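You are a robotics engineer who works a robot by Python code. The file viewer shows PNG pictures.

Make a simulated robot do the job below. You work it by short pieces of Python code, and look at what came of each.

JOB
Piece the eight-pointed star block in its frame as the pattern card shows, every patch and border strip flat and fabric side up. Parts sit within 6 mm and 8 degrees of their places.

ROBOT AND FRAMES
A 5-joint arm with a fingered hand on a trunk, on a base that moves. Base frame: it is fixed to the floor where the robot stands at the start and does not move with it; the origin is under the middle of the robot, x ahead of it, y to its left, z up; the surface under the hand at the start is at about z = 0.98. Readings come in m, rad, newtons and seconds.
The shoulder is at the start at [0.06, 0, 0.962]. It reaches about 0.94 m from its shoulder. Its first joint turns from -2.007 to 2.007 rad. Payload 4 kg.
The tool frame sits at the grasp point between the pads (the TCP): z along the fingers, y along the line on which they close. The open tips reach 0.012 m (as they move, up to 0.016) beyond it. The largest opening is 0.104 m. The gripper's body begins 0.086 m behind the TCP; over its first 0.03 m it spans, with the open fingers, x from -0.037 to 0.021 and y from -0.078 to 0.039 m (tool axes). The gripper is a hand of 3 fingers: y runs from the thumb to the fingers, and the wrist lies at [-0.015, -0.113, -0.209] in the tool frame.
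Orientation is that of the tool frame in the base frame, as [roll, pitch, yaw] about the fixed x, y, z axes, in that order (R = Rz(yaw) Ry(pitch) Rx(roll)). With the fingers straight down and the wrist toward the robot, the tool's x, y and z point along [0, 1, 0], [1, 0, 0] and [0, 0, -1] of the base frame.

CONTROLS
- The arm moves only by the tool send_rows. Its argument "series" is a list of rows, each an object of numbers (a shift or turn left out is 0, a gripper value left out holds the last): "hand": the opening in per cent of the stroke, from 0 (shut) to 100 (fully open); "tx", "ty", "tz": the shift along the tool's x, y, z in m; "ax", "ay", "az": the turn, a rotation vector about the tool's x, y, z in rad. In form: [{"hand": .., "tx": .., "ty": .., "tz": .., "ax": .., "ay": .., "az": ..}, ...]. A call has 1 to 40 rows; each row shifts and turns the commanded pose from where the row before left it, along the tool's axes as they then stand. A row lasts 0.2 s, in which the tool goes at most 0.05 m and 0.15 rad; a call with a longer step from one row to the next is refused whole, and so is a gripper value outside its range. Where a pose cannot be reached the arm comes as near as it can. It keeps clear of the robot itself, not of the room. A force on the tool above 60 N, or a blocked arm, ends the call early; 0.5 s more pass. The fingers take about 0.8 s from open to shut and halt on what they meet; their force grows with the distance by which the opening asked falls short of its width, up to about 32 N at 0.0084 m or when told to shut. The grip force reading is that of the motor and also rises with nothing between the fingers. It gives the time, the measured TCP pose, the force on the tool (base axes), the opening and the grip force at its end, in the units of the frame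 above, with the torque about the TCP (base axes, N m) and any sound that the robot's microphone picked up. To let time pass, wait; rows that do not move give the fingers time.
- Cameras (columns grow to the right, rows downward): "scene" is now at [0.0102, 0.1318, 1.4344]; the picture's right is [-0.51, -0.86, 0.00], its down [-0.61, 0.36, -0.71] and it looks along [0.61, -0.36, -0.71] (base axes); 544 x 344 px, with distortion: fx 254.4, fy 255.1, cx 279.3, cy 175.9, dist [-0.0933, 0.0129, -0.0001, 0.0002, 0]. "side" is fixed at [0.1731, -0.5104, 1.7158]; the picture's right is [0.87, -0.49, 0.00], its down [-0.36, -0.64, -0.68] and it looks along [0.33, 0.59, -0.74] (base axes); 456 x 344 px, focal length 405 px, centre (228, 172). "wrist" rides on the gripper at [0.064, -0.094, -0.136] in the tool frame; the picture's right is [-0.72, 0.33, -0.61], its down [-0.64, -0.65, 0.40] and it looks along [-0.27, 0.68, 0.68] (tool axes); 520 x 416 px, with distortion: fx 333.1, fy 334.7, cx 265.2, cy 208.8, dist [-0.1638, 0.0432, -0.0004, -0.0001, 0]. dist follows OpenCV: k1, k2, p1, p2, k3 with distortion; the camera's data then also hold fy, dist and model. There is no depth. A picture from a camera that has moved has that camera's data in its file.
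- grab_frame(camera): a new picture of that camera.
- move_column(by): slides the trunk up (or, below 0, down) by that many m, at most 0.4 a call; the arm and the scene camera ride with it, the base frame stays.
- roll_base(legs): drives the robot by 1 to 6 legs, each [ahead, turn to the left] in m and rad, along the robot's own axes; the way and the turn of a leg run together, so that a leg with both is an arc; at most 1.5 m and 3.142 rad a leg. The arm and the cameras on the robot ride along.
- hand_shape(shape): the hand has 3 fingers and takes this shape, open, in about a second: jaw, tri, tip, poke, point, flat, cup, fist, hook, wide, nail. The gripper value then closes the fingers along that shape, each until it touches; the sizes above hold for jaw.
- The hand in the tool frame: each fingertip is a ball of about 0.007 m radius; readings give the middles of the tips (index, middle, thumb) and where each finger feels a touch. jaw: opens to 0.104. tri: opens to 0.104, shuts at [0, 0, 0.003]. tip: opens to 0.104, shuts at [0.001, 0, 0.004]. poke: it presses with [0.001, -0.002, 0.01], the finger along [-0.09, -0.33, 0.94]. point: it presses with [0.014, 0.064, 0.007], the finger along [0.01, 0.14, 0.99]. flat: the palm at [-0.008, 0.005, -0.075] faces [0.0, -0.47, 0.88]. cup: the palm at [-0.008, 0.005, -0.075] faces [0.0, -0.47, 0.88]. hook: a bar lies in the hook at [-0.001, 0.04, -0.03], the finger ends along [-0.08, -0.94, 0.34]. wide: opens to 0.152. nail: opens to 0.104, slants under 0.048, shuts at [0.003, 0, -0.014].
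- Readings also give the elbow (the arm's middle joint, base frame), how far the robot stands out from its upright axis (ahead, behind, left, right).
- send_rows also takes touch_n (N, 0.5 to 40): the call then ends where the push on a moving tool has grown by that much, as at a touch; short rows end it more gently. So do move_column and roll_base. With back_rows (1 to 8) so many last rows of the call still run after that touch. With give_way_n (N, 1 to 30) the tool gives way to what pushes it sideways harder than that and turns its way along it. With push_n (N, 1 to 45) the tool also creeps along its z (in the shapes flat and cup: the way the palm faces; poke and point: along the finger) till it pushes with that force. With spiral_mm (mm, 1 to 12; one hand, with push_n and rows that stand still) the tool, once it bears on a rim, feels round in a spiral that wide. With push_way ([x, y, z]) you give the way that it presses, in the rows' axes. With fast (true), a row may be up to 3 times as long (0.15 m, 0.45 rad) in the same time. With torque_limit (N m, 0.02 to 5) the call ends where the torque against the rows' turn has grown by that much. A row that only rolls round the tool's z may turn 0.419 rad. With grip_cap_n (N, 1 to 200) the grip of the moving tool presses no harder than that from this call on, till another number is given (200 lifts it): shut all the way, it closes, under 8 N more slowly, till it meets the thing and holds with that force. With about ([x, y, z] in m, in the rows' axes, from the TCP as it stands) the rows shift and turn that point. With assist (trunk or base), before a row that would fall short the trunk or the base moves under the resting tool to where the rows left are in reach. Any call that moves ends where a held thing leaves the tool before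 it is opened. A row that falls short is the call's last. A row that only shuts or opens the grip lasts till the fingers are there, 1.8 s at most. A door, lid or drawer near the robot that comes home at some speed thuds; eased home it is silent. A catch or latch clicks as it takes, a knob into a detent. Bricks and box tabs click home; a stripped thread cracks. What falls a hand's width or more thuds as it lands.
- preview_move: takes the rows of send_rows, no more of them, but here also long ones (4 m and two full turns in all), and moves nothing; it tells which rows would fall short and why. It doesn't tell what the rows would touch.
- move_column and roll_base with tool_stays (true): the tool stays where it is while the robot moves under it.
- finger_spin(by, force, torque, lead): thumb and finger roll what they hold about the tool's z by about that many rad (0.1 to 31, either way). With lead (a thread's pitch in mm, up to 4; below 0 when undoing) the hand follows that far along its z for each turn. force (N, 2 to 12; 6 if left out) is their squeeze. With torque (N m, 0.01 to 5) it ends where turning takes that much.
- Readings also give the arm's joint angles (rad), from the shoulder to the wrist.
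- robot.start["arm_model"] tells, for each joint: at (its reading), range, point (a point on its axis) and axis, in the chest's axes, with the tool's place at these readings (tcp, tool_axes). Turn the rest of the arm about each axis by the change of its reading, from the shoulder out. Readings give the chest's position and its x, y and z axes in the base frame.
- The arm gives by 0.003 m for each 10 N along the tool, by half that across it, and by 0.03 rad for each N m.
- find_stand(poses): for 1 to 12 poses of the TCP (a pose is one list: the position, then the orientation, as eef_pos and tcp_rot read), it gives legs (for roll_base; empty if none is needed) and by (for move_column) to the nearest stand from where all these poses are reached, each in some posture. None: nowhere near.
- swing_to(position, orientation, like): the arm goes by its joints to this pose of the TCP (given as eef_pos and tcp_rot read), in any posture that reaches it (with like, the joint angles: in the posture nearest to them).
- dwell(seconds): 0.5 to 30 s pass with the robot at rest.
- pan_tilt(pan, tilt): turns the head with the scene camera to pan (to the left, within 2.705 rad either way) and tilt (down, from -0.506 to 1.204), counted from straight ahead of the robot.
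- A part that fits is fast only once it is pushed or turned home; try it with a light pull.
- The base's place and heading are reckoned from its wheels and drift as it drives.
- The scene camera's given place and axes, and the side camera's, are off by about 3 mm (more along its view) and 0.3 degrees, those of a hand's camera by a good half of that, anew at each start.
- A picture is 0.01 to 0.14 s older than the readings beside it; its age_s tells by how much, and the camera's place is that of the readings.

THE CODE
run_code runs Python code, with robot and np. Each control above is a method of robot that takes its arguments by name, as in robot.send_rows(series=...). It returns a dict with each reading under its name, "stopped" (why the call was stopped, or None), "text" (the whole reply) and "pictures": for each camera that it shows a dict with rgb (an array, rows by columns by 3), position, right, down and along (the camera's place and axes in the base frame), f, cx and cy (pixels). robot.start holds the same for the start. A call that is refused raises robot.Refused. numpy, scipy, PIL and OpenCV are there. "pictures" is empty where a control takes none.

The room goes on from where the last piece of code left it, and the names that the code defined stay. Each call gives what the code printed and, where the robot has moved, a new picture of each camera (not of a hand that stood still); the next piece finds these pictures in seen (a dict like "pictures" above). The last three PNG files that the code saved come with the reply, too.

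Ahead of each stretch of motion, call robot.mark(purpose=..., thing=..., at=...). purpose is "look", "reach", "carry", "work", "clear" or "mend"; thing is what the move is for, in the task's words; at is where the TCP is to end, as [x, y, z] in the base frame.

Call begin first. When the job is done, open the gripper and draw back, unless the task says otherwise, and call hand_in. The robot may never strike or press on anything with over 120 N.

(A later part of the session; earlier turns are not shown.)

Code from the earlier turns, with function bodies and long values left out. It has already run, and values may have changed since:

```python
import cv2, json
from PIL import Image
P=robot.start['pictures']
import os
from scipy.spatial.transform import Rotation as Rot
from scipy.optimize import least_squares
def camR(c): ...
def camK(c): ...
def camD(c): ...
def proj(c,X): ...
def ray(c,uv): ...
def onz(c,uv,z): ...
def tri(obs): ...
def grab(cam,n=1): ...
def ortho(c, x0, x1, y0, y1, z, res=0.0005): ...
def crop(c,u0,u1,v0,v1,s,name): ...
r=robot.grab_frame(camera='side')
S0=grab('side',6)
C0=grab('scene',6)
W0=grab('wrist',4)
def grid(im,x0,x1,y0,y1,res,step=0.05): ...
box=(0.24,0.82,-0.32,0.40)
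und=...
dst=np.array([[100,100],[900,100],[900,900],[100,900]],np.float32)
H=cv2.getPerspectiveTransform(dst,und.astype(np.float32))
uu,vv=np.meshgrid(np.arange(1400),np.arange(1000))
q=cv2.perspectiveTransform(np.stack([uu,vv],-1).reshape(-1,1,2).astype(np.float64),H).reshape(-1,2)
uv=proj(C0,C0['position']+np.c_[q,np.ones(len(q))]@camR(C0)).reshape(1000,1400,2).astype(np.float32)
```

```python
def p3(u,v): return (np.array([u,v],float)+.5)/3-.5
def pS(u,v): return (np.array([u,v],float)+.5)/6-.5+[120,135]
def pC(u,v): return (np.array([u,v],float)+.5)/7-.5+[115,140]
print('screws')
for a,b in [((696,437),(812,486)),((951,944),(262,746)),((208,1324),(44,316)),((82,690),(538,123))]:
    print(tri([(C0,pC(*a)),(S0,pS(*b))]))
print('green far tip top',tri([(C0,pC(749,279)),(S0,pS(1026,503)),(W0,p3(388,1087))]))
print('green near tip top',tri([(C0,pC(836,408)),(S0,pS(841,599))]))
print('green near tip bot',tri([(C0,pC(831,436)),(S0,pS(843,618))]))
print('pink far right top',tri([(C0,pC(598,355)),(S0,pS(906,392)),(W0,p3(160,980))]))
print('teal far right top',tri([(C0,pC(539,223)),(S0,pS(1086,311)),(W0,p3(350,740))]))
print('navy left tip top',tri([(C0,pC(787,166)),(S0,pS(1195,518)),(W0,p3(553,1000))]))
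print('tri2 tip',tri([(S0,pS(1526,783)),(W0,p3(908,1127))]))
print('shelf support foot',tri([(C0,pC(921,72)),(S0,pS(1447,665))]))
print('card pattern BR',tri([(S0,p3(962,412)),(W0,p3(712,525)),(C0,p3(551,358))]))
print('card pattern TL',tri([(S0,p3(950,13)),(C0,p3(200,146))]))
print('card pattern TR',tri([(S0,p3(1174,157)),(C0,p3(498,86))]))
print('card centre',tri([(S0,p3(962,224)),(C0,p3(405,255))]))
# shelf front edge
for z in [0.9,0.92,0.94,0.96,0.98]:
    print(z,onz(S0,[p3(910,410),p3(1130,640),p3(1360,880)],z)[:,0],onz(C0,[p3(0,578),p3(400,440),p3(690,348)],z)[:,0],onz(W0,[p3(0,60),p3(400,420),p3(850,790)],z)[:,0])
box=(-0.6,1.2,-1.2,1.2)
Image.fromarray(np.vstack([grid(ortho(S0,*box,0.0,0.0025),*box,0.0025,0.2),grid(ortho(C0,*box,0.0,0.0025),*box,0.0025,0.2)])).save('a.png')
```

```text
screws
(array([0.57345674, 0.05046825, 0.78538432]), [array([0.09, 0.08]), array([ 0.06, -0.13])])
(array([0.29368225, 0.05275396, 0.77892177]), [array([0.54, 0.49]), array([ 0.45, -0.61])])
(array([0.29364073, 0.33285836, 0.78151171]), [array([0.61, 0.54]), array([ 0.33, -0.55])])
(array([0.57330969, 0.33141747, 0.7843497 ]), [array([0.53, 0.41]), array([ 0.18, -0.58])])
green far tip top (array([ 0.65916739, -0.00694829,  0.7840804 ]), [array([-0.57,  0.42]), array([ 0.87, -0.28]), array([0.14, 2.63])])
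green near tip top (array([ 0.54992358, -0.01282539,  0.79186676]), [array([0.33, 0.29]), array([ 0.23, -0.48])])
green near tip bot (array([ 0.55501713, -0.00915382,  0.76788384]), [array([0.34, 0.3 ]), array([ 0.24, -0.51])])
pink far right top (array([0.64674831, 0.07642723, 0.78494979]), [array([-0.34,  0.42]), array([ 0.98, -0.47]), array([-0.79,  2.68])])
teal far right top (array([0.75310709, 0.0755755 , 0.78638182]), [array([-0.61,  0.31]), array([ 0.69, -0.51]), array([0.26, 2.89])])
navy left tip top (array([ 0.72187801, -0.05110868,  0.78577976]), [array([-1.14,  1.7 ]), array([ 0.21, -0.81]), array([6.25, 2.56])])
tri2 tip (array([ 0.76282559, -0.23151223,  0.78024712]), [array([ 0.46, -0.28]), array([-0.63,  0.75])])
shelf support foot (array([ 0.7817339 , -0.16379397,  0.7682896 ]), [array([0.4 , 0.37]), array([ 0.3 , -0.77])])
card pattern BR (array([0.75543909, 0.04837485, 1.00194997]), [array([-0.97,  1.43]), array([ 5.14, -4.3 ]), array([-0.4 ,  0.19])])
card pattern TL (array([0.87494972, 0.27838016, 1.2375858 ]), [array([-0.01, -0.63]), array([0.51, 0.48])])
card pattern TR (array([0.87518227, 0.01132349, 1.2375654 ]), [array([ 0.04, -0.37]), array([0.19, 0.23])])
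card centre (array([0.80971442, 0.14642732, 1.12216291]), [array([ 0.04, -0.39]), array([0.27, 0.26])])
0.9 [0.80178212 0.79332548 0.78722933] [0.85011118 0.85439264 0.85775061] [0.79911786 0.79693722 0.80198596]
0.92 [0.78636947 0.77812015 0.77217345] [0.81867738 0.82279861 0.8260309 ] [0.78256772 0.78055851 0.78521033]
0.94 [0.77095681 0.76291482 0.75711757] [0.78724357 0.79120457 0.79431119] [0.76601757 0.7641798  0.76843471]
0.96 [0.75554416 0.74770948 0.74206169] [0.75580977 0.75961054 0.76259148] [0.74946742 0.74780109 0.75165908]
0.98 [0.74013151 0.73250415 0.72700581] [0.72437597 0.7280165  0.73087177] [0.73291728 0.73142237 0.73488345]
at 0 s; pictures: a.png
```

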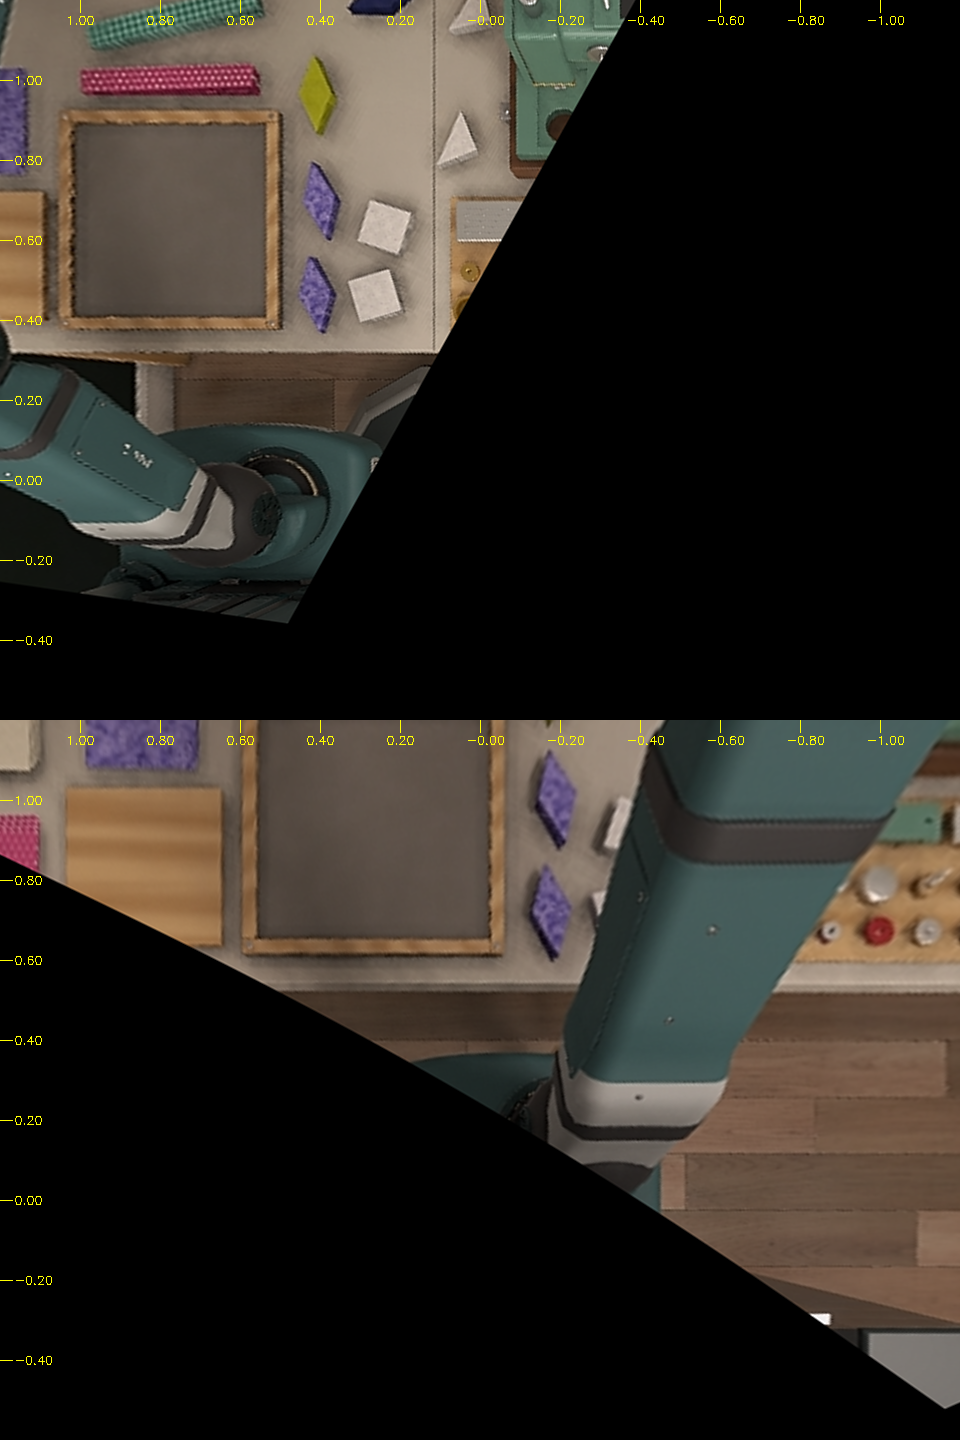

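```python
import time
from scipy.ndimage import map_coordinates, gaussian_filter, gaussian_filter1d
from scipy.spatial import ConvexHull
c8,s8=np.cos(np.pi/8),np.sin(np.pi/8)
def shape_poly(kind,a,b=None):
    if kind=='dia': return np.array([[a*c8,0],[0,a*s8],[-a*c8,0],[0,-a*s8]])
    if kind=='sq': return np.array([[1,1],[-1,1],[-1,-1],[1,-1]])*a/2
    if kind=='tri':
        h=a/np.sqrt(2); return np.array([[2*h/3,0],[-h/3,h],[-h/3,-h]])   # apex along +x, origin centroid
    if kind=='strip': return np.array([[a,b],[-a,b],[-a,-b],[a,-b]])/2
def rot2(t): return np.array([[np.cos(t),-np.sin(t)],[np.sin(t),np.cos(t)]])
def prism(poly,x,y,th,ztop,h):
    p=poly@rot2(th).T+[x,y]
    return np.c_[p,np.full(len(p),ztop)],np.c_[p,np.full(len(p),ztop-h)]
def vis_edges(c,top,bot):
    # returns list of (i0,i1,type) on stacked vertex array; sil=silhouette
    n=len(top); V=np.vstack([top,bot]); cen=V.mean(0); out=[]; fv=[]
    up=top.mean(0)-bot.mean(0); up/=np.linalg.norm(up)
    for i in range(n):
        j=(i+1)%n; nr=np.cross(top[j]-top[i],up)
        if nr@(top[i]-cen)<0: nr=-nr
        fv.append(nr@(c['position']-top[i])>0)
    for i in range(n):
        j=(i+1)%n
        if fv[i]: out+= [(i,j,'inner'),(n+i,n+j,'bot')]
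        else: out.append((i,j,'top'))
    return out
def draw_prisms(c,prs,s=4,box=None,name=None,col=(255,255,0)):
    if box is None:
        uv=np.vstack([proj(c,np.vstack(p)) for p in prs]); H_,W_=c['rgb'].shape[:2]
        box=(int(max(0,uv[:,0].min()-8)),int(min(W_,uv[:,0].max()+9)),int(max(0,uv[:,1].min()-8)),int(min(H_,uv[:,1].max()+9)))
    u0,u1,v0,v1=box
    im=cv2.resize(c['rgb'][v0:v1,u0:u1],None,fx=s,fy=s,interpolation=cv2.INTER_CUBIC).copy()
    for top,bot in prs:
        V=np.vstack([top,bot])
        for i,j,t in vis_edges(c,top,bot):
            pts=proj(c,V[i]+np.linspace(0,1,20)[:,None]*(V[j]-V[i]))
            pts=((pts-[u0,v0]+.5)*s-.5)
            cv2.polylines(im,[np.round(pts*16).astype(np.int32)],False,col if t!='bot' else (0,255,255),1,cv2.LINE_AA,4)
    if name: Image.fromarray(im).save(name)
    return im
def edge_obs(c,V,edges,rng=2.5,step=2.0,trim=0.12,mask=None,thr=6,img=None):
    im=c['rgb'].astype(float) if img is None else img
    H_,W_=im.shape[:2]; obs=[]
    offs=np.arange(-rng-1,rng+1.01,0.25)
    for i,j,t in edges:
        e=proj(c,V[[i,j]]); L=np.linalg.norm(e[1]-e[0]); n=int(np.clip(L*(1-2*trim)/step,2,60))
        ss=np.linspace(trim,1-trim,n)
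        for s_ in ss:
            q=proj(c,[V[i]+(s_+d)*(V[j]-V[i]) for d in(0,0.01)]); p=q[0]; tg=q[1]-q[0]; tg/=np.linalg.norm(tg); nr=np.array([-tg[1],tg[0]])
            if not(4<p[0]<W_-5 and 4<p[1]<H_-5): continue
            if mask is not None and mask[int(p[1]),int(p[0])]: continue
            pts=p+offs[:,None,None]*nr+np.array([-1.5,-.5,.5,1.5])[None,:,None]*tg
            prof=np.stack([map_coordinates(im[...,k],[pts[...,1],pts[...,0]],order=1,mode='nearest').mean(1) for k in range(im.shape[2])],1)
            g=np.linalg.norm(gaussian_filter1d(prof,2.4,axis=0,order=1),axis=1)*4
            k=4+np.argmax(g[4:-4])
            if g[k]<thr or g[k]<g[k-1] or g[k]<g[k+1]: continue
            d=0.5*(g[k-1]-g[k+1])/(g[k-1]-2*g[k]+g[k+1]+1e-9)
            obs.append((i,j,s_,p+(offs[k]+0.25*d)*nr,nr,g[k]))
    return obs
def obs_res(c,V,obs):
    if not obs: return np.zeros(0)
    I=np.array([o[0] for o in obs]);J=np.array([o[1] for o in obs]);s_=np.array([o[2] for o in obs])[:,None]
    p=proj(c,V[I]+s_*(V[J]-V[I]))
    return ((p-np.array([o[3] for o in obs]))*np.array([o[4] for o in obs])).sum(1)
def fit(views,model,x0,types=('top','bot'),rngs=(2.5,1.5,1.0),prior=None,scale=None,**kw):
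    x=np.array(x0,float)
    for rng in rngs:
        top,bot=model(x); V=np.vstack([top,bot])
        O=[edge_obs(c,V,[e for e in vis_edges(c,top,bot) if e[2] in types],rng,mask=c.get('mask'),**kw) for c in views]
        def f(x):
            V=np.vstack(model(x)); r=[obs_res(c,V,o) for c,o in zip(views,O)]
            if prior is not None: r.append((x-np.array(x0))/np.array(prior)*0.5)
            return np.concatenate(r)
        sol=least_squares(f,x,loss='cauchy',f_scale=0.4,x_scale='jac'); x=sol.x
    return x,(len(sol.fun),round(float(np.median(np.abs(sol.fun))),2))
D=np.radians
src={'green':('dia',0.604,-0.009,D(-1.5)),'purA':('dia',0.461,-0.015,D(10)),'purB':('dia',0.334,-0.01,D(7)),'navy':('dia',0.741,-0.102,D(113)),
     'sqA':('sq',0.423,-0.103,D(-18)),'sqB':('sq',0.33,-0.089,D(16)),'tri1':('tri',0.538,-0.204,D(-113)),'tri2':('tri',0.717,-0.224,D(-121))}
prs=[]
for k,(kind,x,y,th) in src.items():
    m=lambda p,kind=kind: prism(shape_poly(kind,p[3]),p[0],p[1],p[2],0.787,p[4])
    p,q=fit([S0],m,[x,y,th,0.057,0.018],types=('top','bot','inner'),prior=[.01,.01,.2,.005,.003],step=1.0)
    print(k,np.round(p[:2],4),round(np.degrees(p[2]),1),np.round(p[3:]*1000,1),q); prs.append(m(p))
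draw_prisms(S0,prs,7,name='a.png')
crop(W0,0,330,170,416,5,'b.png')
```

```text
green [ 0.6041 -0.0102] 1.9 [57.4 17. ] (83, 0.07)
purA [ 0.4596 -0.0154] 9.6 [57.2 17.2] (92, 0.12)
purB [ 0.3322 -0.0093] 7.8 [57.9 16.7] (101, 0.11)
navy [ 0.7394 -0.1026] 112.2 [57.5 17.8] (97, 0.06)
sqA [ 0.4224 -0.104 ] -18.1 [58.2  0.1] (106, 0.06)
sqB [ 0.3296 -0.091 ] 16.9 [58.1  0.1] (109, 0.03)
tri1 [ 0.5378 -0.2038] -113.2 [57.7  0. ] (97, 0.03)
tri2 [ 0.7161 -0.2239] -121.7 [57.1 15.2] (92, 0.18)
at 0 s; pictures: a.png, b.png
```

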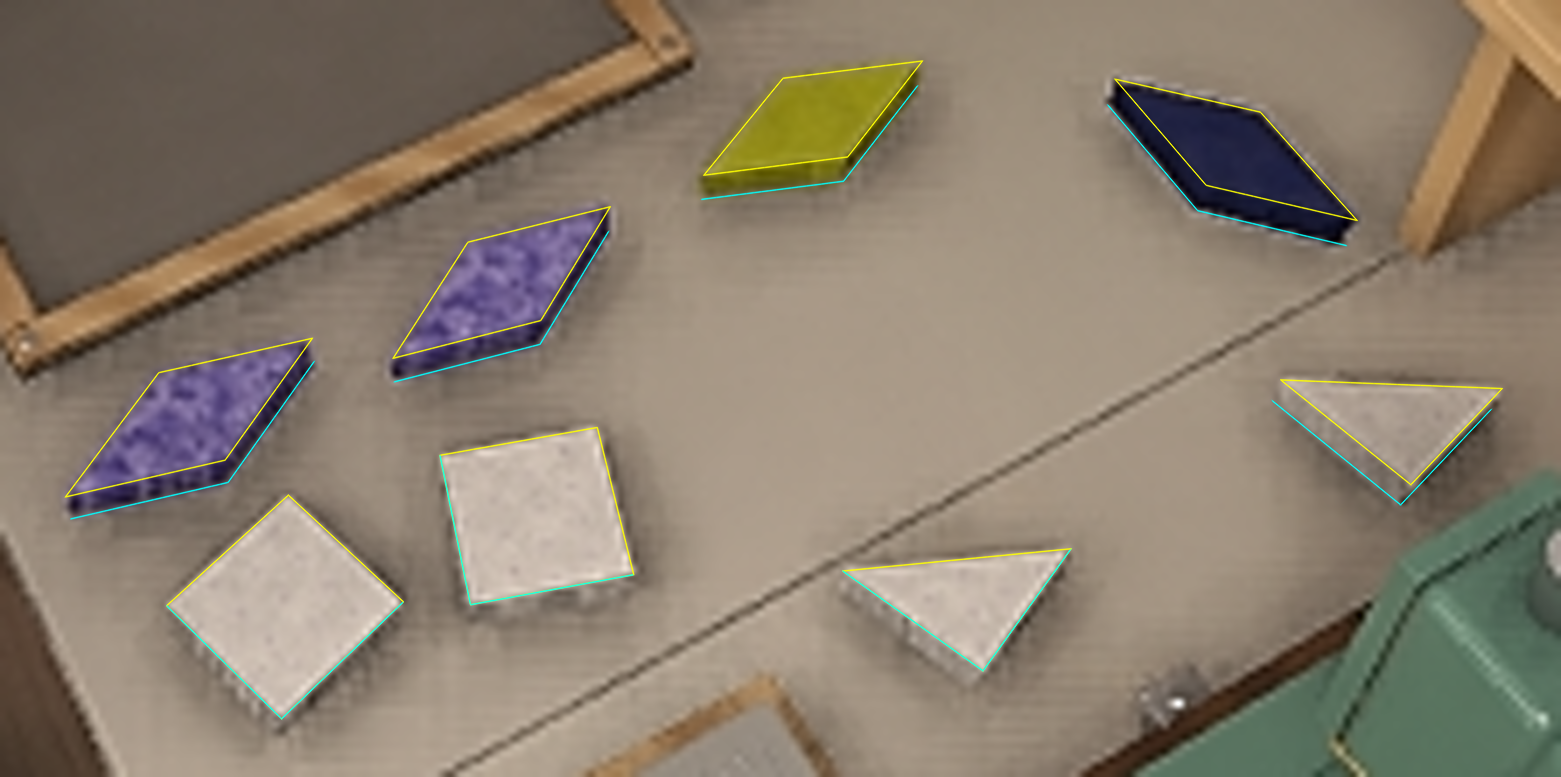

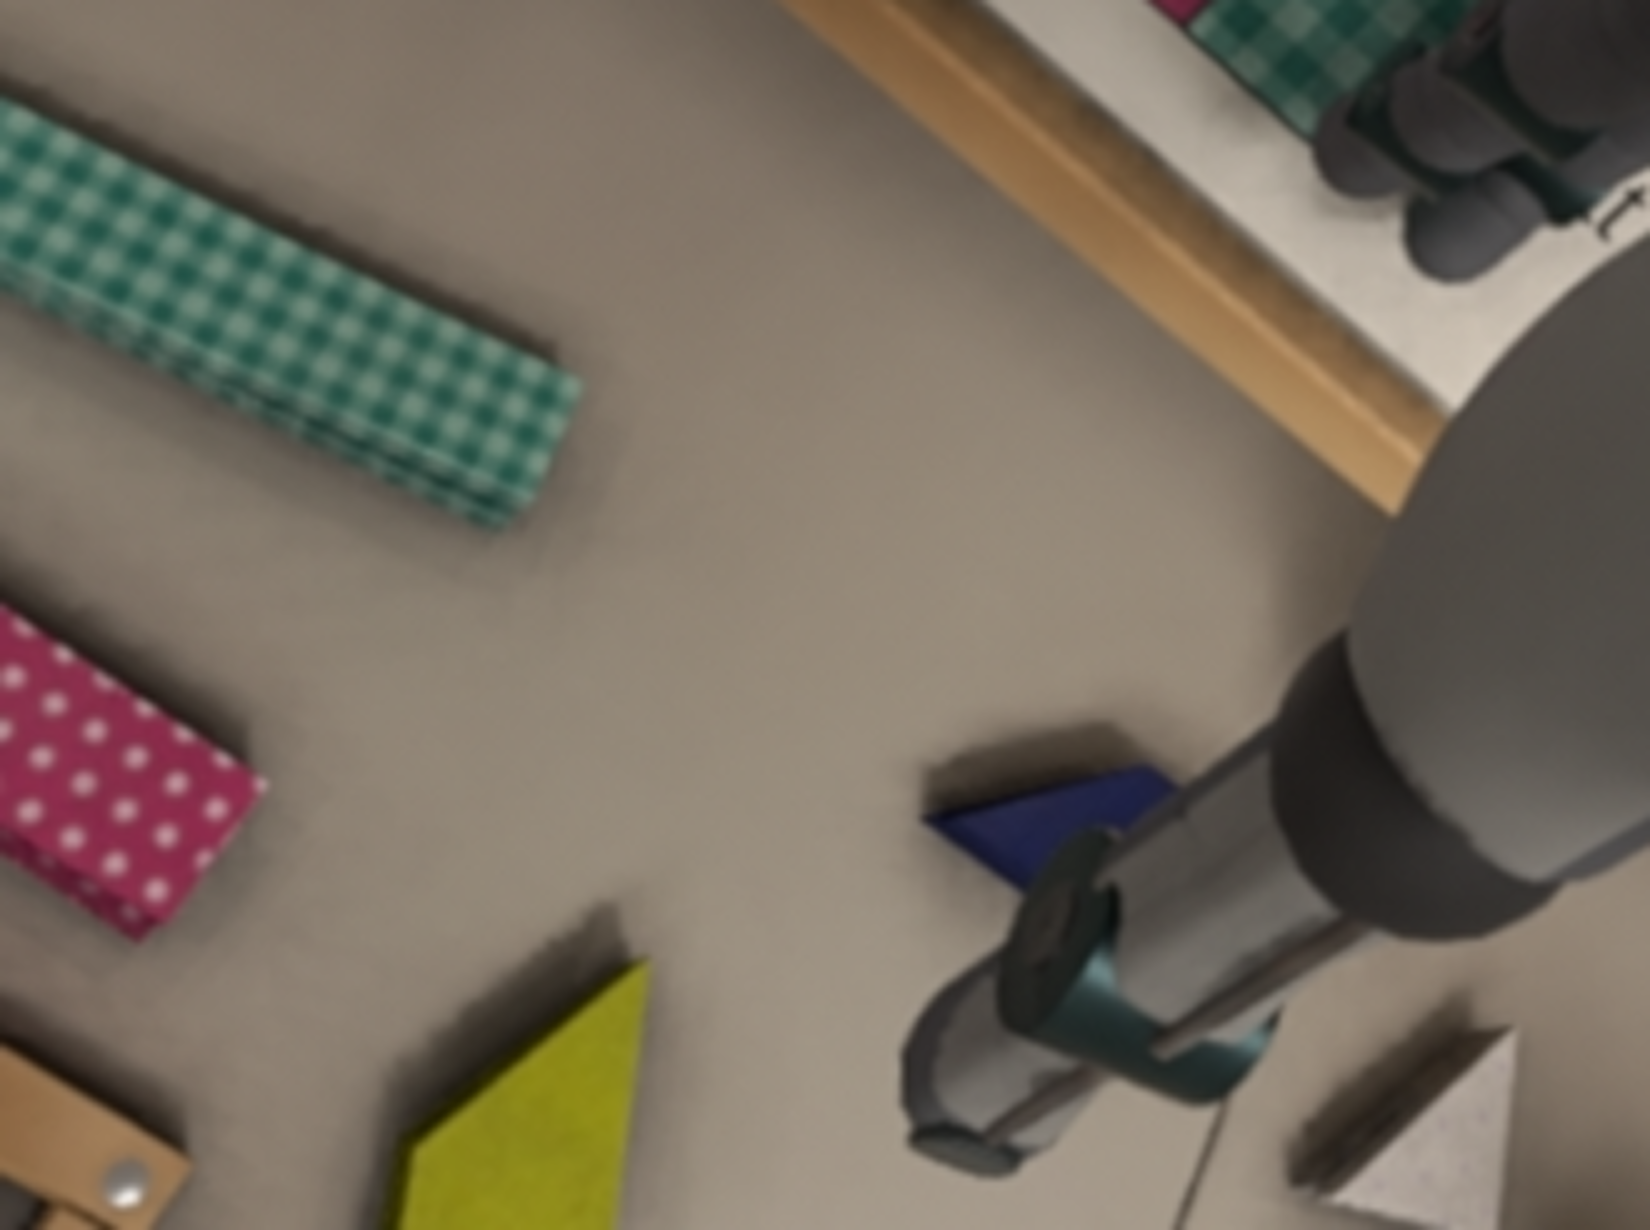

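```python
AM=robot.start['arm_model']
JI=[0,1,3,5,6]
Q0=np.array(AM['at'])[JI]; PT=np.array(AM['point'])[JI]; AX=np.array(AM['axis'])[JI]; AX=AX/np.linalg.norm(AX,axis=1,keepdims=True)
LO=np.array(AM['range'])[JI,0]; HI=np.array(AM['range'])[JI,1]
def orth(R):
    u,s,vt=np.linalg.svd(R); return u@vt
T0p=np.array(AM['tcp']); T0R=orth(np.array(AM['tool_axes']).T)
def rv(v): return cv2.Rodrigues(np.asarray(v,float))[0]
def fk_chest(q,links=False):
    R=np.eye(3); t=np.zeros(3); pts=[]
    for i in range(5):
        pts.append(R@PT[i]+t)
        Ri=rv(AX[i]*(q[i]-Q0[i])); t=t+R@(PT[i]-Ri@PT[i]); R=R@Ri
    if links: return pts
    return R@T0p+t,R@T0R
ST={}
def upd(r):
    ST['r']=r; ST['p']=np.array(r['eef_pos'],float); ST['R']=Rot.from_euler('xyz',r['tcp_rot']).as_matrix()
    ST['q']=np.array(r['joint angles'])[JI]; ST['cp']=np.array(r['chest position'],float); ST['cR']=orth(np.array(r['chest axes']).T)
    ST['tips']=np.array(r['fingertips']); return r
upd(robot.start)
def fk(q,ch=None):
    cp,cR=(ST['cp'],ST['cR']) if ch is None else ch
    p,R=fk_chest(q); return cp+cR@p,cR@R
print(fk(ST['q']),ST['p'],ST['R'])
print('roll axis in tool',T0R.T@AX[4],'wrist in tool',T0R.T@(PT[3]-T0p),T0R.T@(PT[4]-T0p))
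robot.mark(purpose='reach',thing='pink border strip',at=[0.63,0.19,0.79])
r=upd(robot.hand_shape(shape='tip')); print(r['text'])
```

```text
(array([0.68319763, 0.01816747, 1.01952535]), array([[-0.00259125,  0.99999448, -0.00208188],
       [ 0.99999504,  0.00259497,  0.0017861 ],
       [ 0.00179149, -0.00207724, -0.99999624]])) [0.6832 0.0178 1.0203] [[-1.20367231e-03  9.99999099e-01 -5.93856798e-04]
 [ 9.99998776e-01  1.20426536e-03  9.99285572e-04]
 [ 9.99999833e-04 -5.92653259e-04 -9.99999324e-01]]
roll axis in tool [1.74678159e-07 6.01806306e-01 7.98642079e-01] wrist in tool [-0.01513741 -0.11350384 -0.20914693] [-0.01513334 -0.07140926 -0.15324248]
t: 0.9
eef_pos: [0.6833, 0.0178, 1.0203]
tcp_rot: [-3.141, -0.001, 1.572]
force: [-0.3, -0.6, -0.1]
wrist_torque: [0.0, 0.02, 0.01]
finger_gap: 0.1027
gripper_force: 0.1
shape: tip
fingertips: [[0.0011, 0.058, 0.0029], [-0.0083, -0.004, -0.0428], [-0.0013, -0.0594, 0.0024]]
joint angles: [-0.005, 0.363, 0.0, 1.419, 0.0, 0.714, 0.003]
elbow: [0.2166, 0.0006, 1.2656]
trunk travel left (down, up): [-0.475, 0.515]
robot x, y, heading: [-0.0031, 0.0025, 0.001]
stands out: [0.75, 0.286, 0.326, 0.326]
chest position: [0.0002, -0.0001, 0.9626]
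chest axes: [[1.0, 0.0, 0.0], [0.0, 1.0, -0.0001], [0.0, 0.0001, 1.0]]
head pan, tilt: [-0.531, 0.785]
at 1 s; pictures: scene, wrist, side
```

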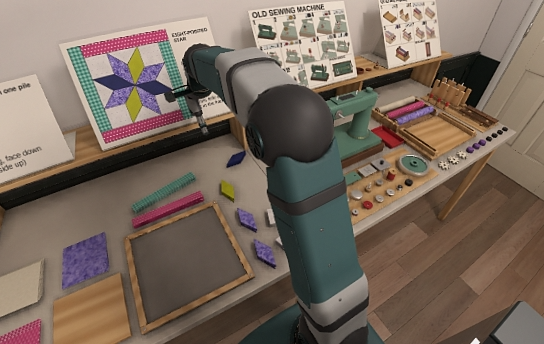

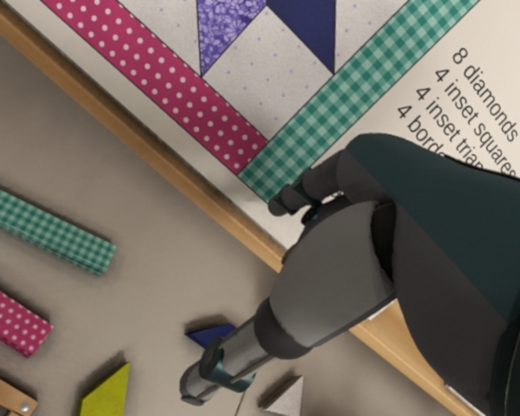

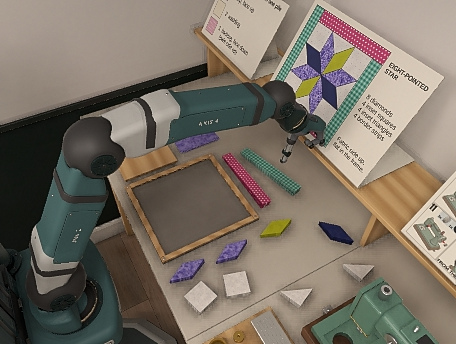

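```python
G=np.array([0.0005,0,0.004]); LV=np.array([0,1.,0])
def ik(p,lam,q0=None,ch=None,gam=0.0,g=None,l=None):
    g=G if g is None else g; l=LV if l is None else l
    q0=ST['q'] if q0 is None else q0
    d=np.array([np.cos(lam)*np.cos(gam),np.sin(lam)*np.cos(gam),np.sin(gam)])
    def f(q):
        t,R=fk(q,ch); return np.r_[(t+R@g-p)*5,R@l-d]
    s=least_squares(f,np.clip(q0,LO+1e-4,HI-1e-4),bounds=(LO,HI),xtol=1e-10,ftol=1e-12)
    return s.x,np.linalg.norm(s.fun)
def cur(g=None,l=None):
    g=G if g is None else g; l=LV if l is None else l
    v=ST['R']@l; return np.r_[ST['p']+ST['R']@g,np.arctan2(v[1],v[0]),np.arcsin(v[2])]
def beta(R): 
    y=R[:,1]; h=np.cross([0,0,1.],y); h/=np.linalg.norm(h); return np.degrees(np.arctan2(R[:,2]@h,-R[2,2]))
def blend(W,rad=0.03):
    # W: waypoints (x,y,z,lam,gam,hand); rounded corners, dense
    W=[np.array(w,float) for w in W]; wt=np.array([1,1,1,0.25,0.25,0])
    out=[W[0]]
    def seg(a,b): 
        n=max(2,int(np.linalg.norm((b-a)*wt)/0.002)+1); return [a+(b-a)*t for t in np.linspace(0,1,n+1)[1:]]
    for i in range(1,len(W)-1):
        a,b,c_=W[i-1],W[i],W[i+1]; la=np.linalg.norm((b-a)*wt); lb=np.linalg.norm((c_-b)*wt)
        r_=rad[i-1] if hasattr(rad,'__len__') else rad
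        p0=b+(a-b)*min(0.5,r_/max(la,1e-6)); p1=b+(c_-b)*min(0.5,r_/max(lb,1e-6))
        out+=seg(out[-1],p0); out+=[(1-t)**2*p0+2*t*(1-t)*b+t*t*p1 for t in np.linspace(0,1,16)[1:]]
    out+=seg(out[-1],W[-1]); return np.array(out)
def timed(poses,v=0.04,w=0.125,ramp=2.0):
    # poses: list of (p,R); gives fractional indices of rows with eased ends
    ds=np.array([max(np.linalg.norm(b[0]-a[0])/v,np.linalg.norm(Rot.from_matrix(a[1].T@b[1]).as_rotvec())/w,1e-6) for a,b in zip(poses[:-1],poses[1:])])
    s=np.r_[0,np.cumsum(ds)]; L=s[-1]
    n=max(1,int(np.ceil(L+min(ramp,L))))
    k=np.arange(n)+0.5; sp=np.minimum(1,np.minimum(k,n-k)/max(ramp,1e-6))
    while (sp/sp.sum()*L).max()>1.05:
        n+=1; k=np.arange(n)+0.5; sp=np.minimum(1,np.minimum(k,n-k)/max(ramp,1e-6))
    return np.interp(np.cumsum(sp)/sp.sum()*L,s,np.arange(len(s)))
def mkrows(poses,hands=None):
    rows=[]; p,R=poses[0]
    for i,(p2,R2) in enumerate(poses[1:]):
        t=R.T@(p2-p); a=Rot.from_matrix(R.T@R2).as_rotvec()
        row=dict(tx=t[0],ty=t[1],tz=t[2],ax=a[0],ay=a[1],az=a[2]); row={k:round(float(x),6) for k,x in row.items()}
        if hands is not None and hands[i] is not None: row['hand']=round(float(np.clip(hands[i],0,100)),2)
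        rows.append(row); p,R=p2,R2
    return rows
HAND=[100.]
def pct(w): return w/0.104*100
def plan(W,v=0.04,w=0.125,rad=0.03,ramp=2.0,g=None,l=None):
    # W: list of (x,y,z,lam[,hand[,gam]]) for the grip point
    c0=cur(g,l); pts=[np.r_[c0,HAND[0]]]
    for x in W:
        h=x[4] if len(x)>4 and x[4] is not None else pts[-1][5]
        lam=pts[-1][3]+(x[3]-pts[-1][3]+np.pi)%(2*np.pi)-np.pi
        pts.append(np.r_[x[:3],lam,x[5] if len(x)>5 else 0,h])
    P_=blend(pts,rad)
    idx=np.unique(np.r_[np.arange(0,len(P_),3),len(P_)-1]); P_=P_[idx]
    q=ST['q']; Qs=[]
    for x in P_:
        q,e=ik(x[:3],x[3],q,gam=x[4],g=g,l=l); assert e<2e-3,('unreachable',x,e,q); Qs.append(q)
    Qs=np.array(Qs); fi=timed([fk(q) for q in Qs],v,w,ramp)
    ar=np.arange(len(Qs)); Qr=np.array([np.interp(fi,ar,Qs[:,k]) for k in range(5)]).T
    hs=np.interp(fi,ar,P_[:,5]); change=np.ptp(P_[:,5])>1e-6
    rows=mkrows([(ST['p'],ST['R'])]+[fk(q) for q in Qr],hs if change else None)
    return dict(rows=rows,Q=Qr,hand=P_[-1,5])
LOG=[]
def brief(r):
    c=cur(); tp=ST['tips']
    print(f"t={r['t']} stop={r['stopped']} G={np.round(c[:3],4)} lam={np.degrees(c[3]):.2f} gam={np.degrees(c[4]):.2f} beta={beta(ST['R']):.1f} F={r['force']} gap={r['finger_gap']} gf={r['gripper_force']} idx={tp[0]} th={tp[2]} chestz={ST['cp'][2]}")
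    known={'stopped','text','t','eef_pos','tcp_rot','force','wrist_torque','finger_gap','gripper_force','shape','fingertips','joint angles','elbow','trunk travel left (down, up)','robot x, y, heading','stands out','chest position','chest axes','head pan, tilt','pictures'}
    ex={k:v for k,v in r.items() if k not in known}
    if ex: print('   ',ex)
def send(rows,quiet=False,**kw):
    for i in range(0,len(rows),40):
        r=upd(robot.send_rows(series=rows[i:i+40],**kw)); LOG.append(r['text'])
        if r['stopped']: break
    for x in rows:
        if 'hand' in x: HAND[0]=x['hand']
    if not quiet or r['stopped']: brief(r)
    return r
def go(W,v=0.04,w=0.125,rad=0.03,ramp=2.0,g=None,l=None,**kw): return send(plan(W,v,w,rad,ramp,g,l)['rows'],**kw)

prs=[]
for k,(x,y,th) in {'pink':(0.627,0.192,D(-88)),'teal':(0.712,0.187,D(-77))}.items():
    m=lambda p: prism(shape_poly('strip',p[3],p[4]),p[0],p[1],p[2],0.787,0.017)
    for cam in (S0,C0):
        p,q=fit([cam],m,[x,y,th,0.23,0.03],prior=[.01,.01,.2,.005,.003],step=1.0)
        print(k,np.round(p[:2],4),round(np.degrees(p[2]),2),np.round(p[3:]*1000,1),q)
    src[k]=('strip',*p[:3])
pl=plan([(0.635,0.05,1.025,D(3),80),(0.615,0.16,0.93,D(2),60),(0.627,0.192,0.835,D(2),pct(0.05))],rad=0.06)
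print(len(pl['rows']),np.round(pl['Q'][-1],3))
print(robot.preview_move(series=pl['rows'])['text'])
```

```text
pink [0.6278 0.1907] -87.98 [232.6  19.9] (90, 0.05)
pink [0.6282 0.1918] -89.77 [232.4  32.2] (128, 0.08)
teal [0.7116 0.1834] -75.99 [228.5  17.4] (107, 0.06)
teal [0.7107 0.1858] -77.0 [229.7  33.2] (116, 0.2)
10 [-0.283  0.463  1.838  0.172  0.312]
every row is in reach
fingertips at the last pose, as now bent (base frame): [[0.685, 0.195, 0.835], [0.624, 0.174, 0.879], [0.568, 0.189, 0.836]]
at 1 s; pictures: scene, wrist, side
```

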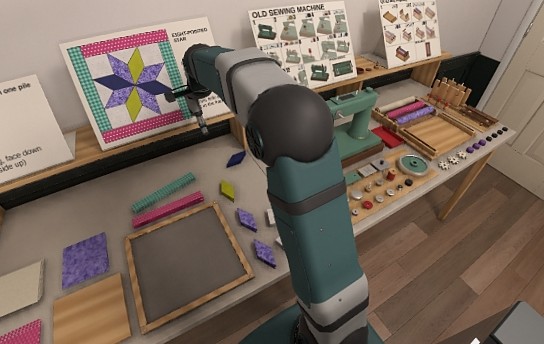

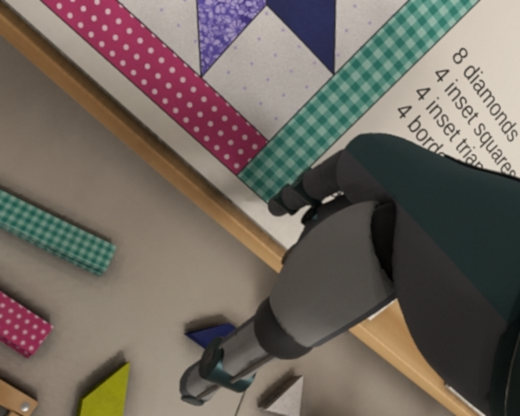

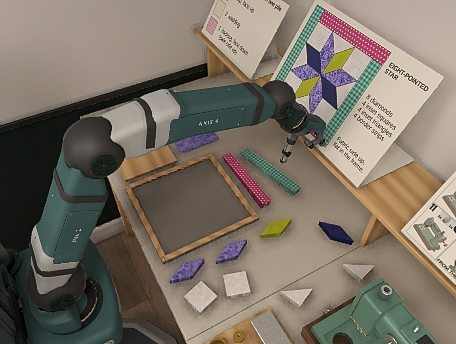

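```python
robot.mark(purpose='reach',thing='pink border strip',at=[0.627,0.192,0.785])
r=send(pl['rows']); print(r['text'])
def wshot(n=3):
    c=grab('wrist',n); c['tp']=ST['p'].copy(); c['tR']=ST['R'].copy(); c['tips']=ST['tips'].copy(); return c
W1=wshot(); W0['tp']=np.array(robot.start['eef_pos']); W0['tR']=Rot.from_euler('xyz',robot.start['tcp_rot']).as_matrix(); W0['tips']=np.array(robot.start['fingertips'])
for c in (W0,W1): print(c['tR'].T@(c['position']-c['tp']),(camR(c)@c['tR']).round(4).tolist())
crop(W1,0,520,0,416,3,'a.png')
```

```text
t=3.4 stop=None G=[0.627  0.1914 0.8344] lam=2.08 gam=-0.03 beta=10.9 F=[0.5, 0.6, -0.3] gap=0.0422 gf=0.0 idx=[0.0014 0.0255 0.0037] th=[ 0.0005 -0.03    0.0027] chestz=0.9626
    {"joints allow a turn about the tool's z of": [0.0, 0.0]}
t: 3.4
eef_pos: [0.627, 0.1902, 0.8382]
tcp_rot: [-3.141, -0.191, 1.607]
force: [0.5, 0.6, -0.3]
wrist_torque: [-0.02, 0.01, 0.02]
finger_gap: 0.0422
gripper_force: 0.0
shape: tip
fingertips: [[0.0014, 0.0255, 0.0037], [-0.0099, -0.004, -0.0482], [0.0005, -0.03, 0.0027]]
joint angles: [-0.283, 0.464, 0.0, 1.836, 0.0, 0.173, 0.309]
elbow: [0.2381, 0.0523, 1.2479]
joints allow a turn about the tool's z of: [0.0, 0.0]
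trunk travel left (down, up): [-0.475, 0.515]
robot x, y, heading: [-0.0031, 0.0025, 0.001]
stands out: [0.678, 0.286, 0.326, 0.326]
chest position: [0.0003, -0.0001, 0.9626]
chest axes: [[1.0, 0.0, -0.0001], [0.0, 1.0, -0.0001], [0.0001, 0.0001, 1.0]]
head pan, tilt: [-0.531, 0.785]
[ 0.06314789 -0.09460364 -0.13398088] [[-0.7195, 0.3251, -0.6137], [-0.6406, -0.6519, 0.4058], [-0.2681, 0.6851, 0.6773]]
[ 0.06467746 -0.09376885 -0.13471688] [[-0.7177, 0.3255, -0.6156], [-0.6421, -0.6516, 0.404], [-0.2696, 0.6852, 0.6766]]
at 3 s; pictures: scene, wrist, side, a.png
```

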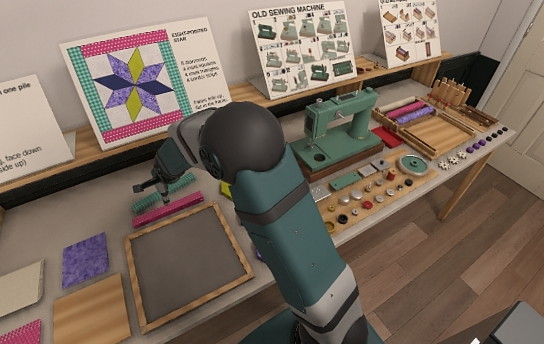

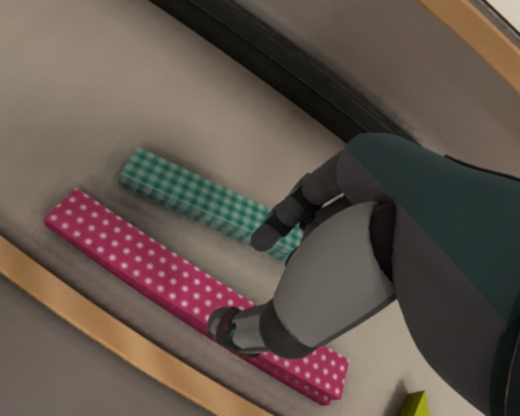

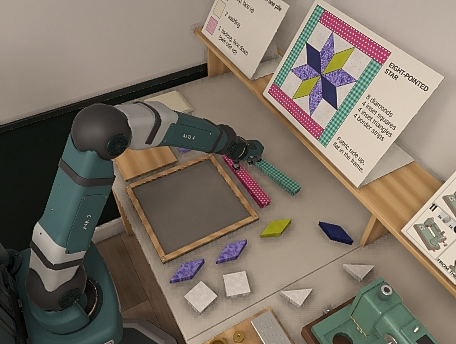

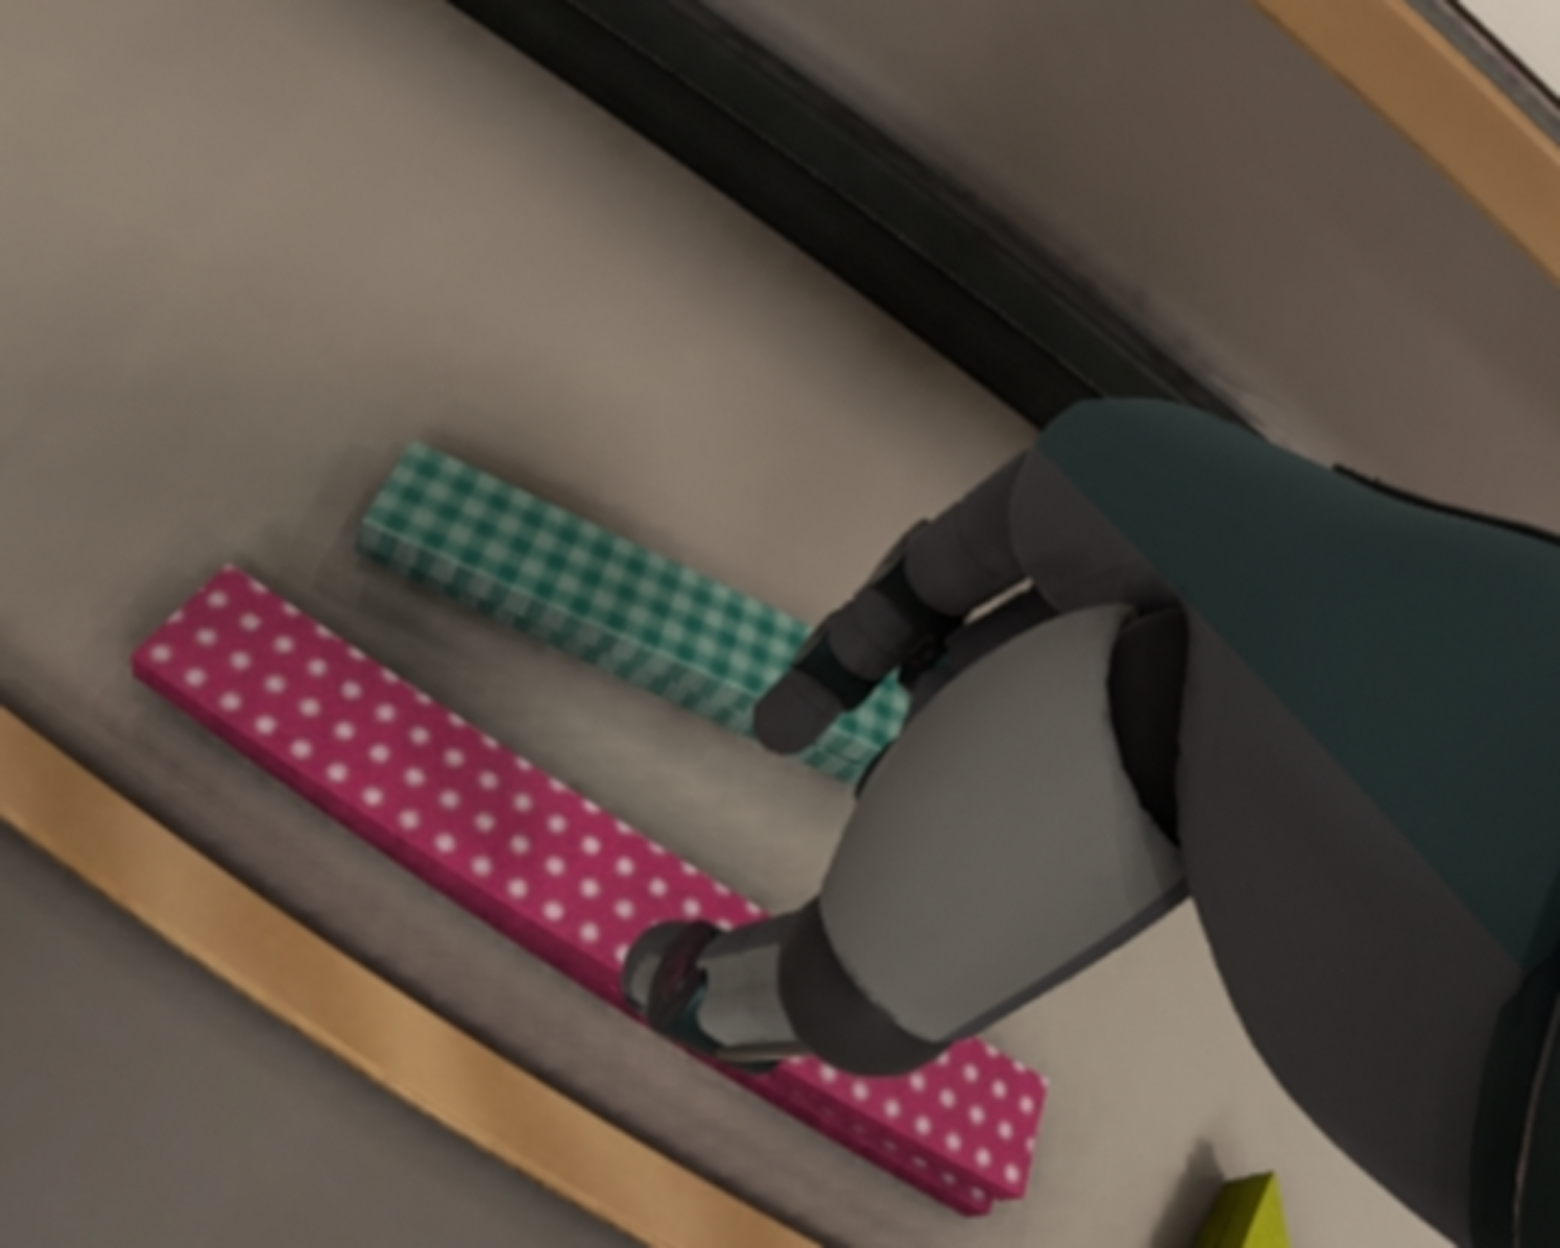

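```python
def pc(u,v,s,u0,v0): return (np.array([u,v],float)+.5)/s-.5+[u0,v0]
print('pink FR',tri([(W0,pc(267,784,5,0,170)),(W1,p3(1049,1080))]))
print('green tip',tri([(W0,pc(649,957,5,0,170)),(W1,p3(1274,1172))]))
# hand mask for wrist pictures
def handmask(c,pad=3):
    m=np.zeros(c['rgb'].shape[:2],np.uint8)
    body=np.array([[345,140],[362,130],[410,133],[520,174],[520,416],[485,416],[425,365],[395,302],[312,350],[285,360],[258,335],[258,312],[272,298],[283,262],[300,232],[298,205],[335,152]],np.int32)
    cv2.fillPoly(m,[body],1)
    tp=c['tp']+c['tips']@c['tR'].T
    for k,base,rad in ((0,(335,175),16),(2,(285,330),21)):
        uv=proj(c,tp[k])[0]; cv2.line(m,tuple(int(x) for x in uv),base,1,2*rad)
    return cv2.dilate(m,np.ones((2*pad+1,2*pad+1),np.uint8))>0
for c in (W0,W1): c['mask']=handmask(c)
def chroma(c):
    im=cv2.GaussianBlur(c['rgb'],(0,0),0.4).astype(float); lab=cv2.cvtColor(im.astype(np.float32)/255,cv2.COLOR_RGB2Lab); return lab
m=lambda p: prism(shape_poly('strip',p[3],p[4]),p[0],p[1],p[2],p[5],0.008)
p,q=fit([W0,W1],m,[0.628,0.191,D(-88),0.231,0.03,0.787],types=('top',),prior=[.01,.01,.2,.005,.003,.005],rngs=(5,2.5,1.5))
print(np.round(p[:2],4),round(np.degrees(p[2]),2),np.round(p[3:]*1000,1),q)
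im=draw_prisms(W1,[m(p)],4,box=(20,370,140,416))
for k in (0,2):
    uv=(proj(W1,W1['tp']+W1['tips'][k]@W1['tR'].T)[0]-[20,140]+.5)*4-.5; dist=np.linalg.norm(W1['tp']+W1['tips'][k]@W1['tR'].T-W1['position'])
    cv2.circle(im,tuple(int(x) for x in uv),int(4*333*0.007/dist),(0,255,0),1)
Image.fromarray(im).save('a.png')
crop(W1,280,370,330,416,12,'b.png')
print(fk(ST['q']))
```

```text
pink FR (array([0.65084685, 0.07754726, 0.77705705]), [array([ 0.08, -0.54]), array([0.08, 0.69])])
green tip (array([ 0.66382512, -0.00670395,  0.77732721]), [array([ 0.02, -0.13]), array([0.03, 0.17])])
[0.6319 0.1954] -88.07 [234.3  30.1 777.6] (95, 0.1)
(array([0.62727053, 0.19085644, 0.83839294]), array([[-3.68634421e-02,  9.99290552e-01, -7.71224583e-03],
       [ 9.81375967e-01,  3.76563661e-02,  1.88369877e-01],
       [ 1.88526653e-01, -6.24650666e-04, -9.82067875e-01]]))
at 3 s; pictures: a.png, b.png
```

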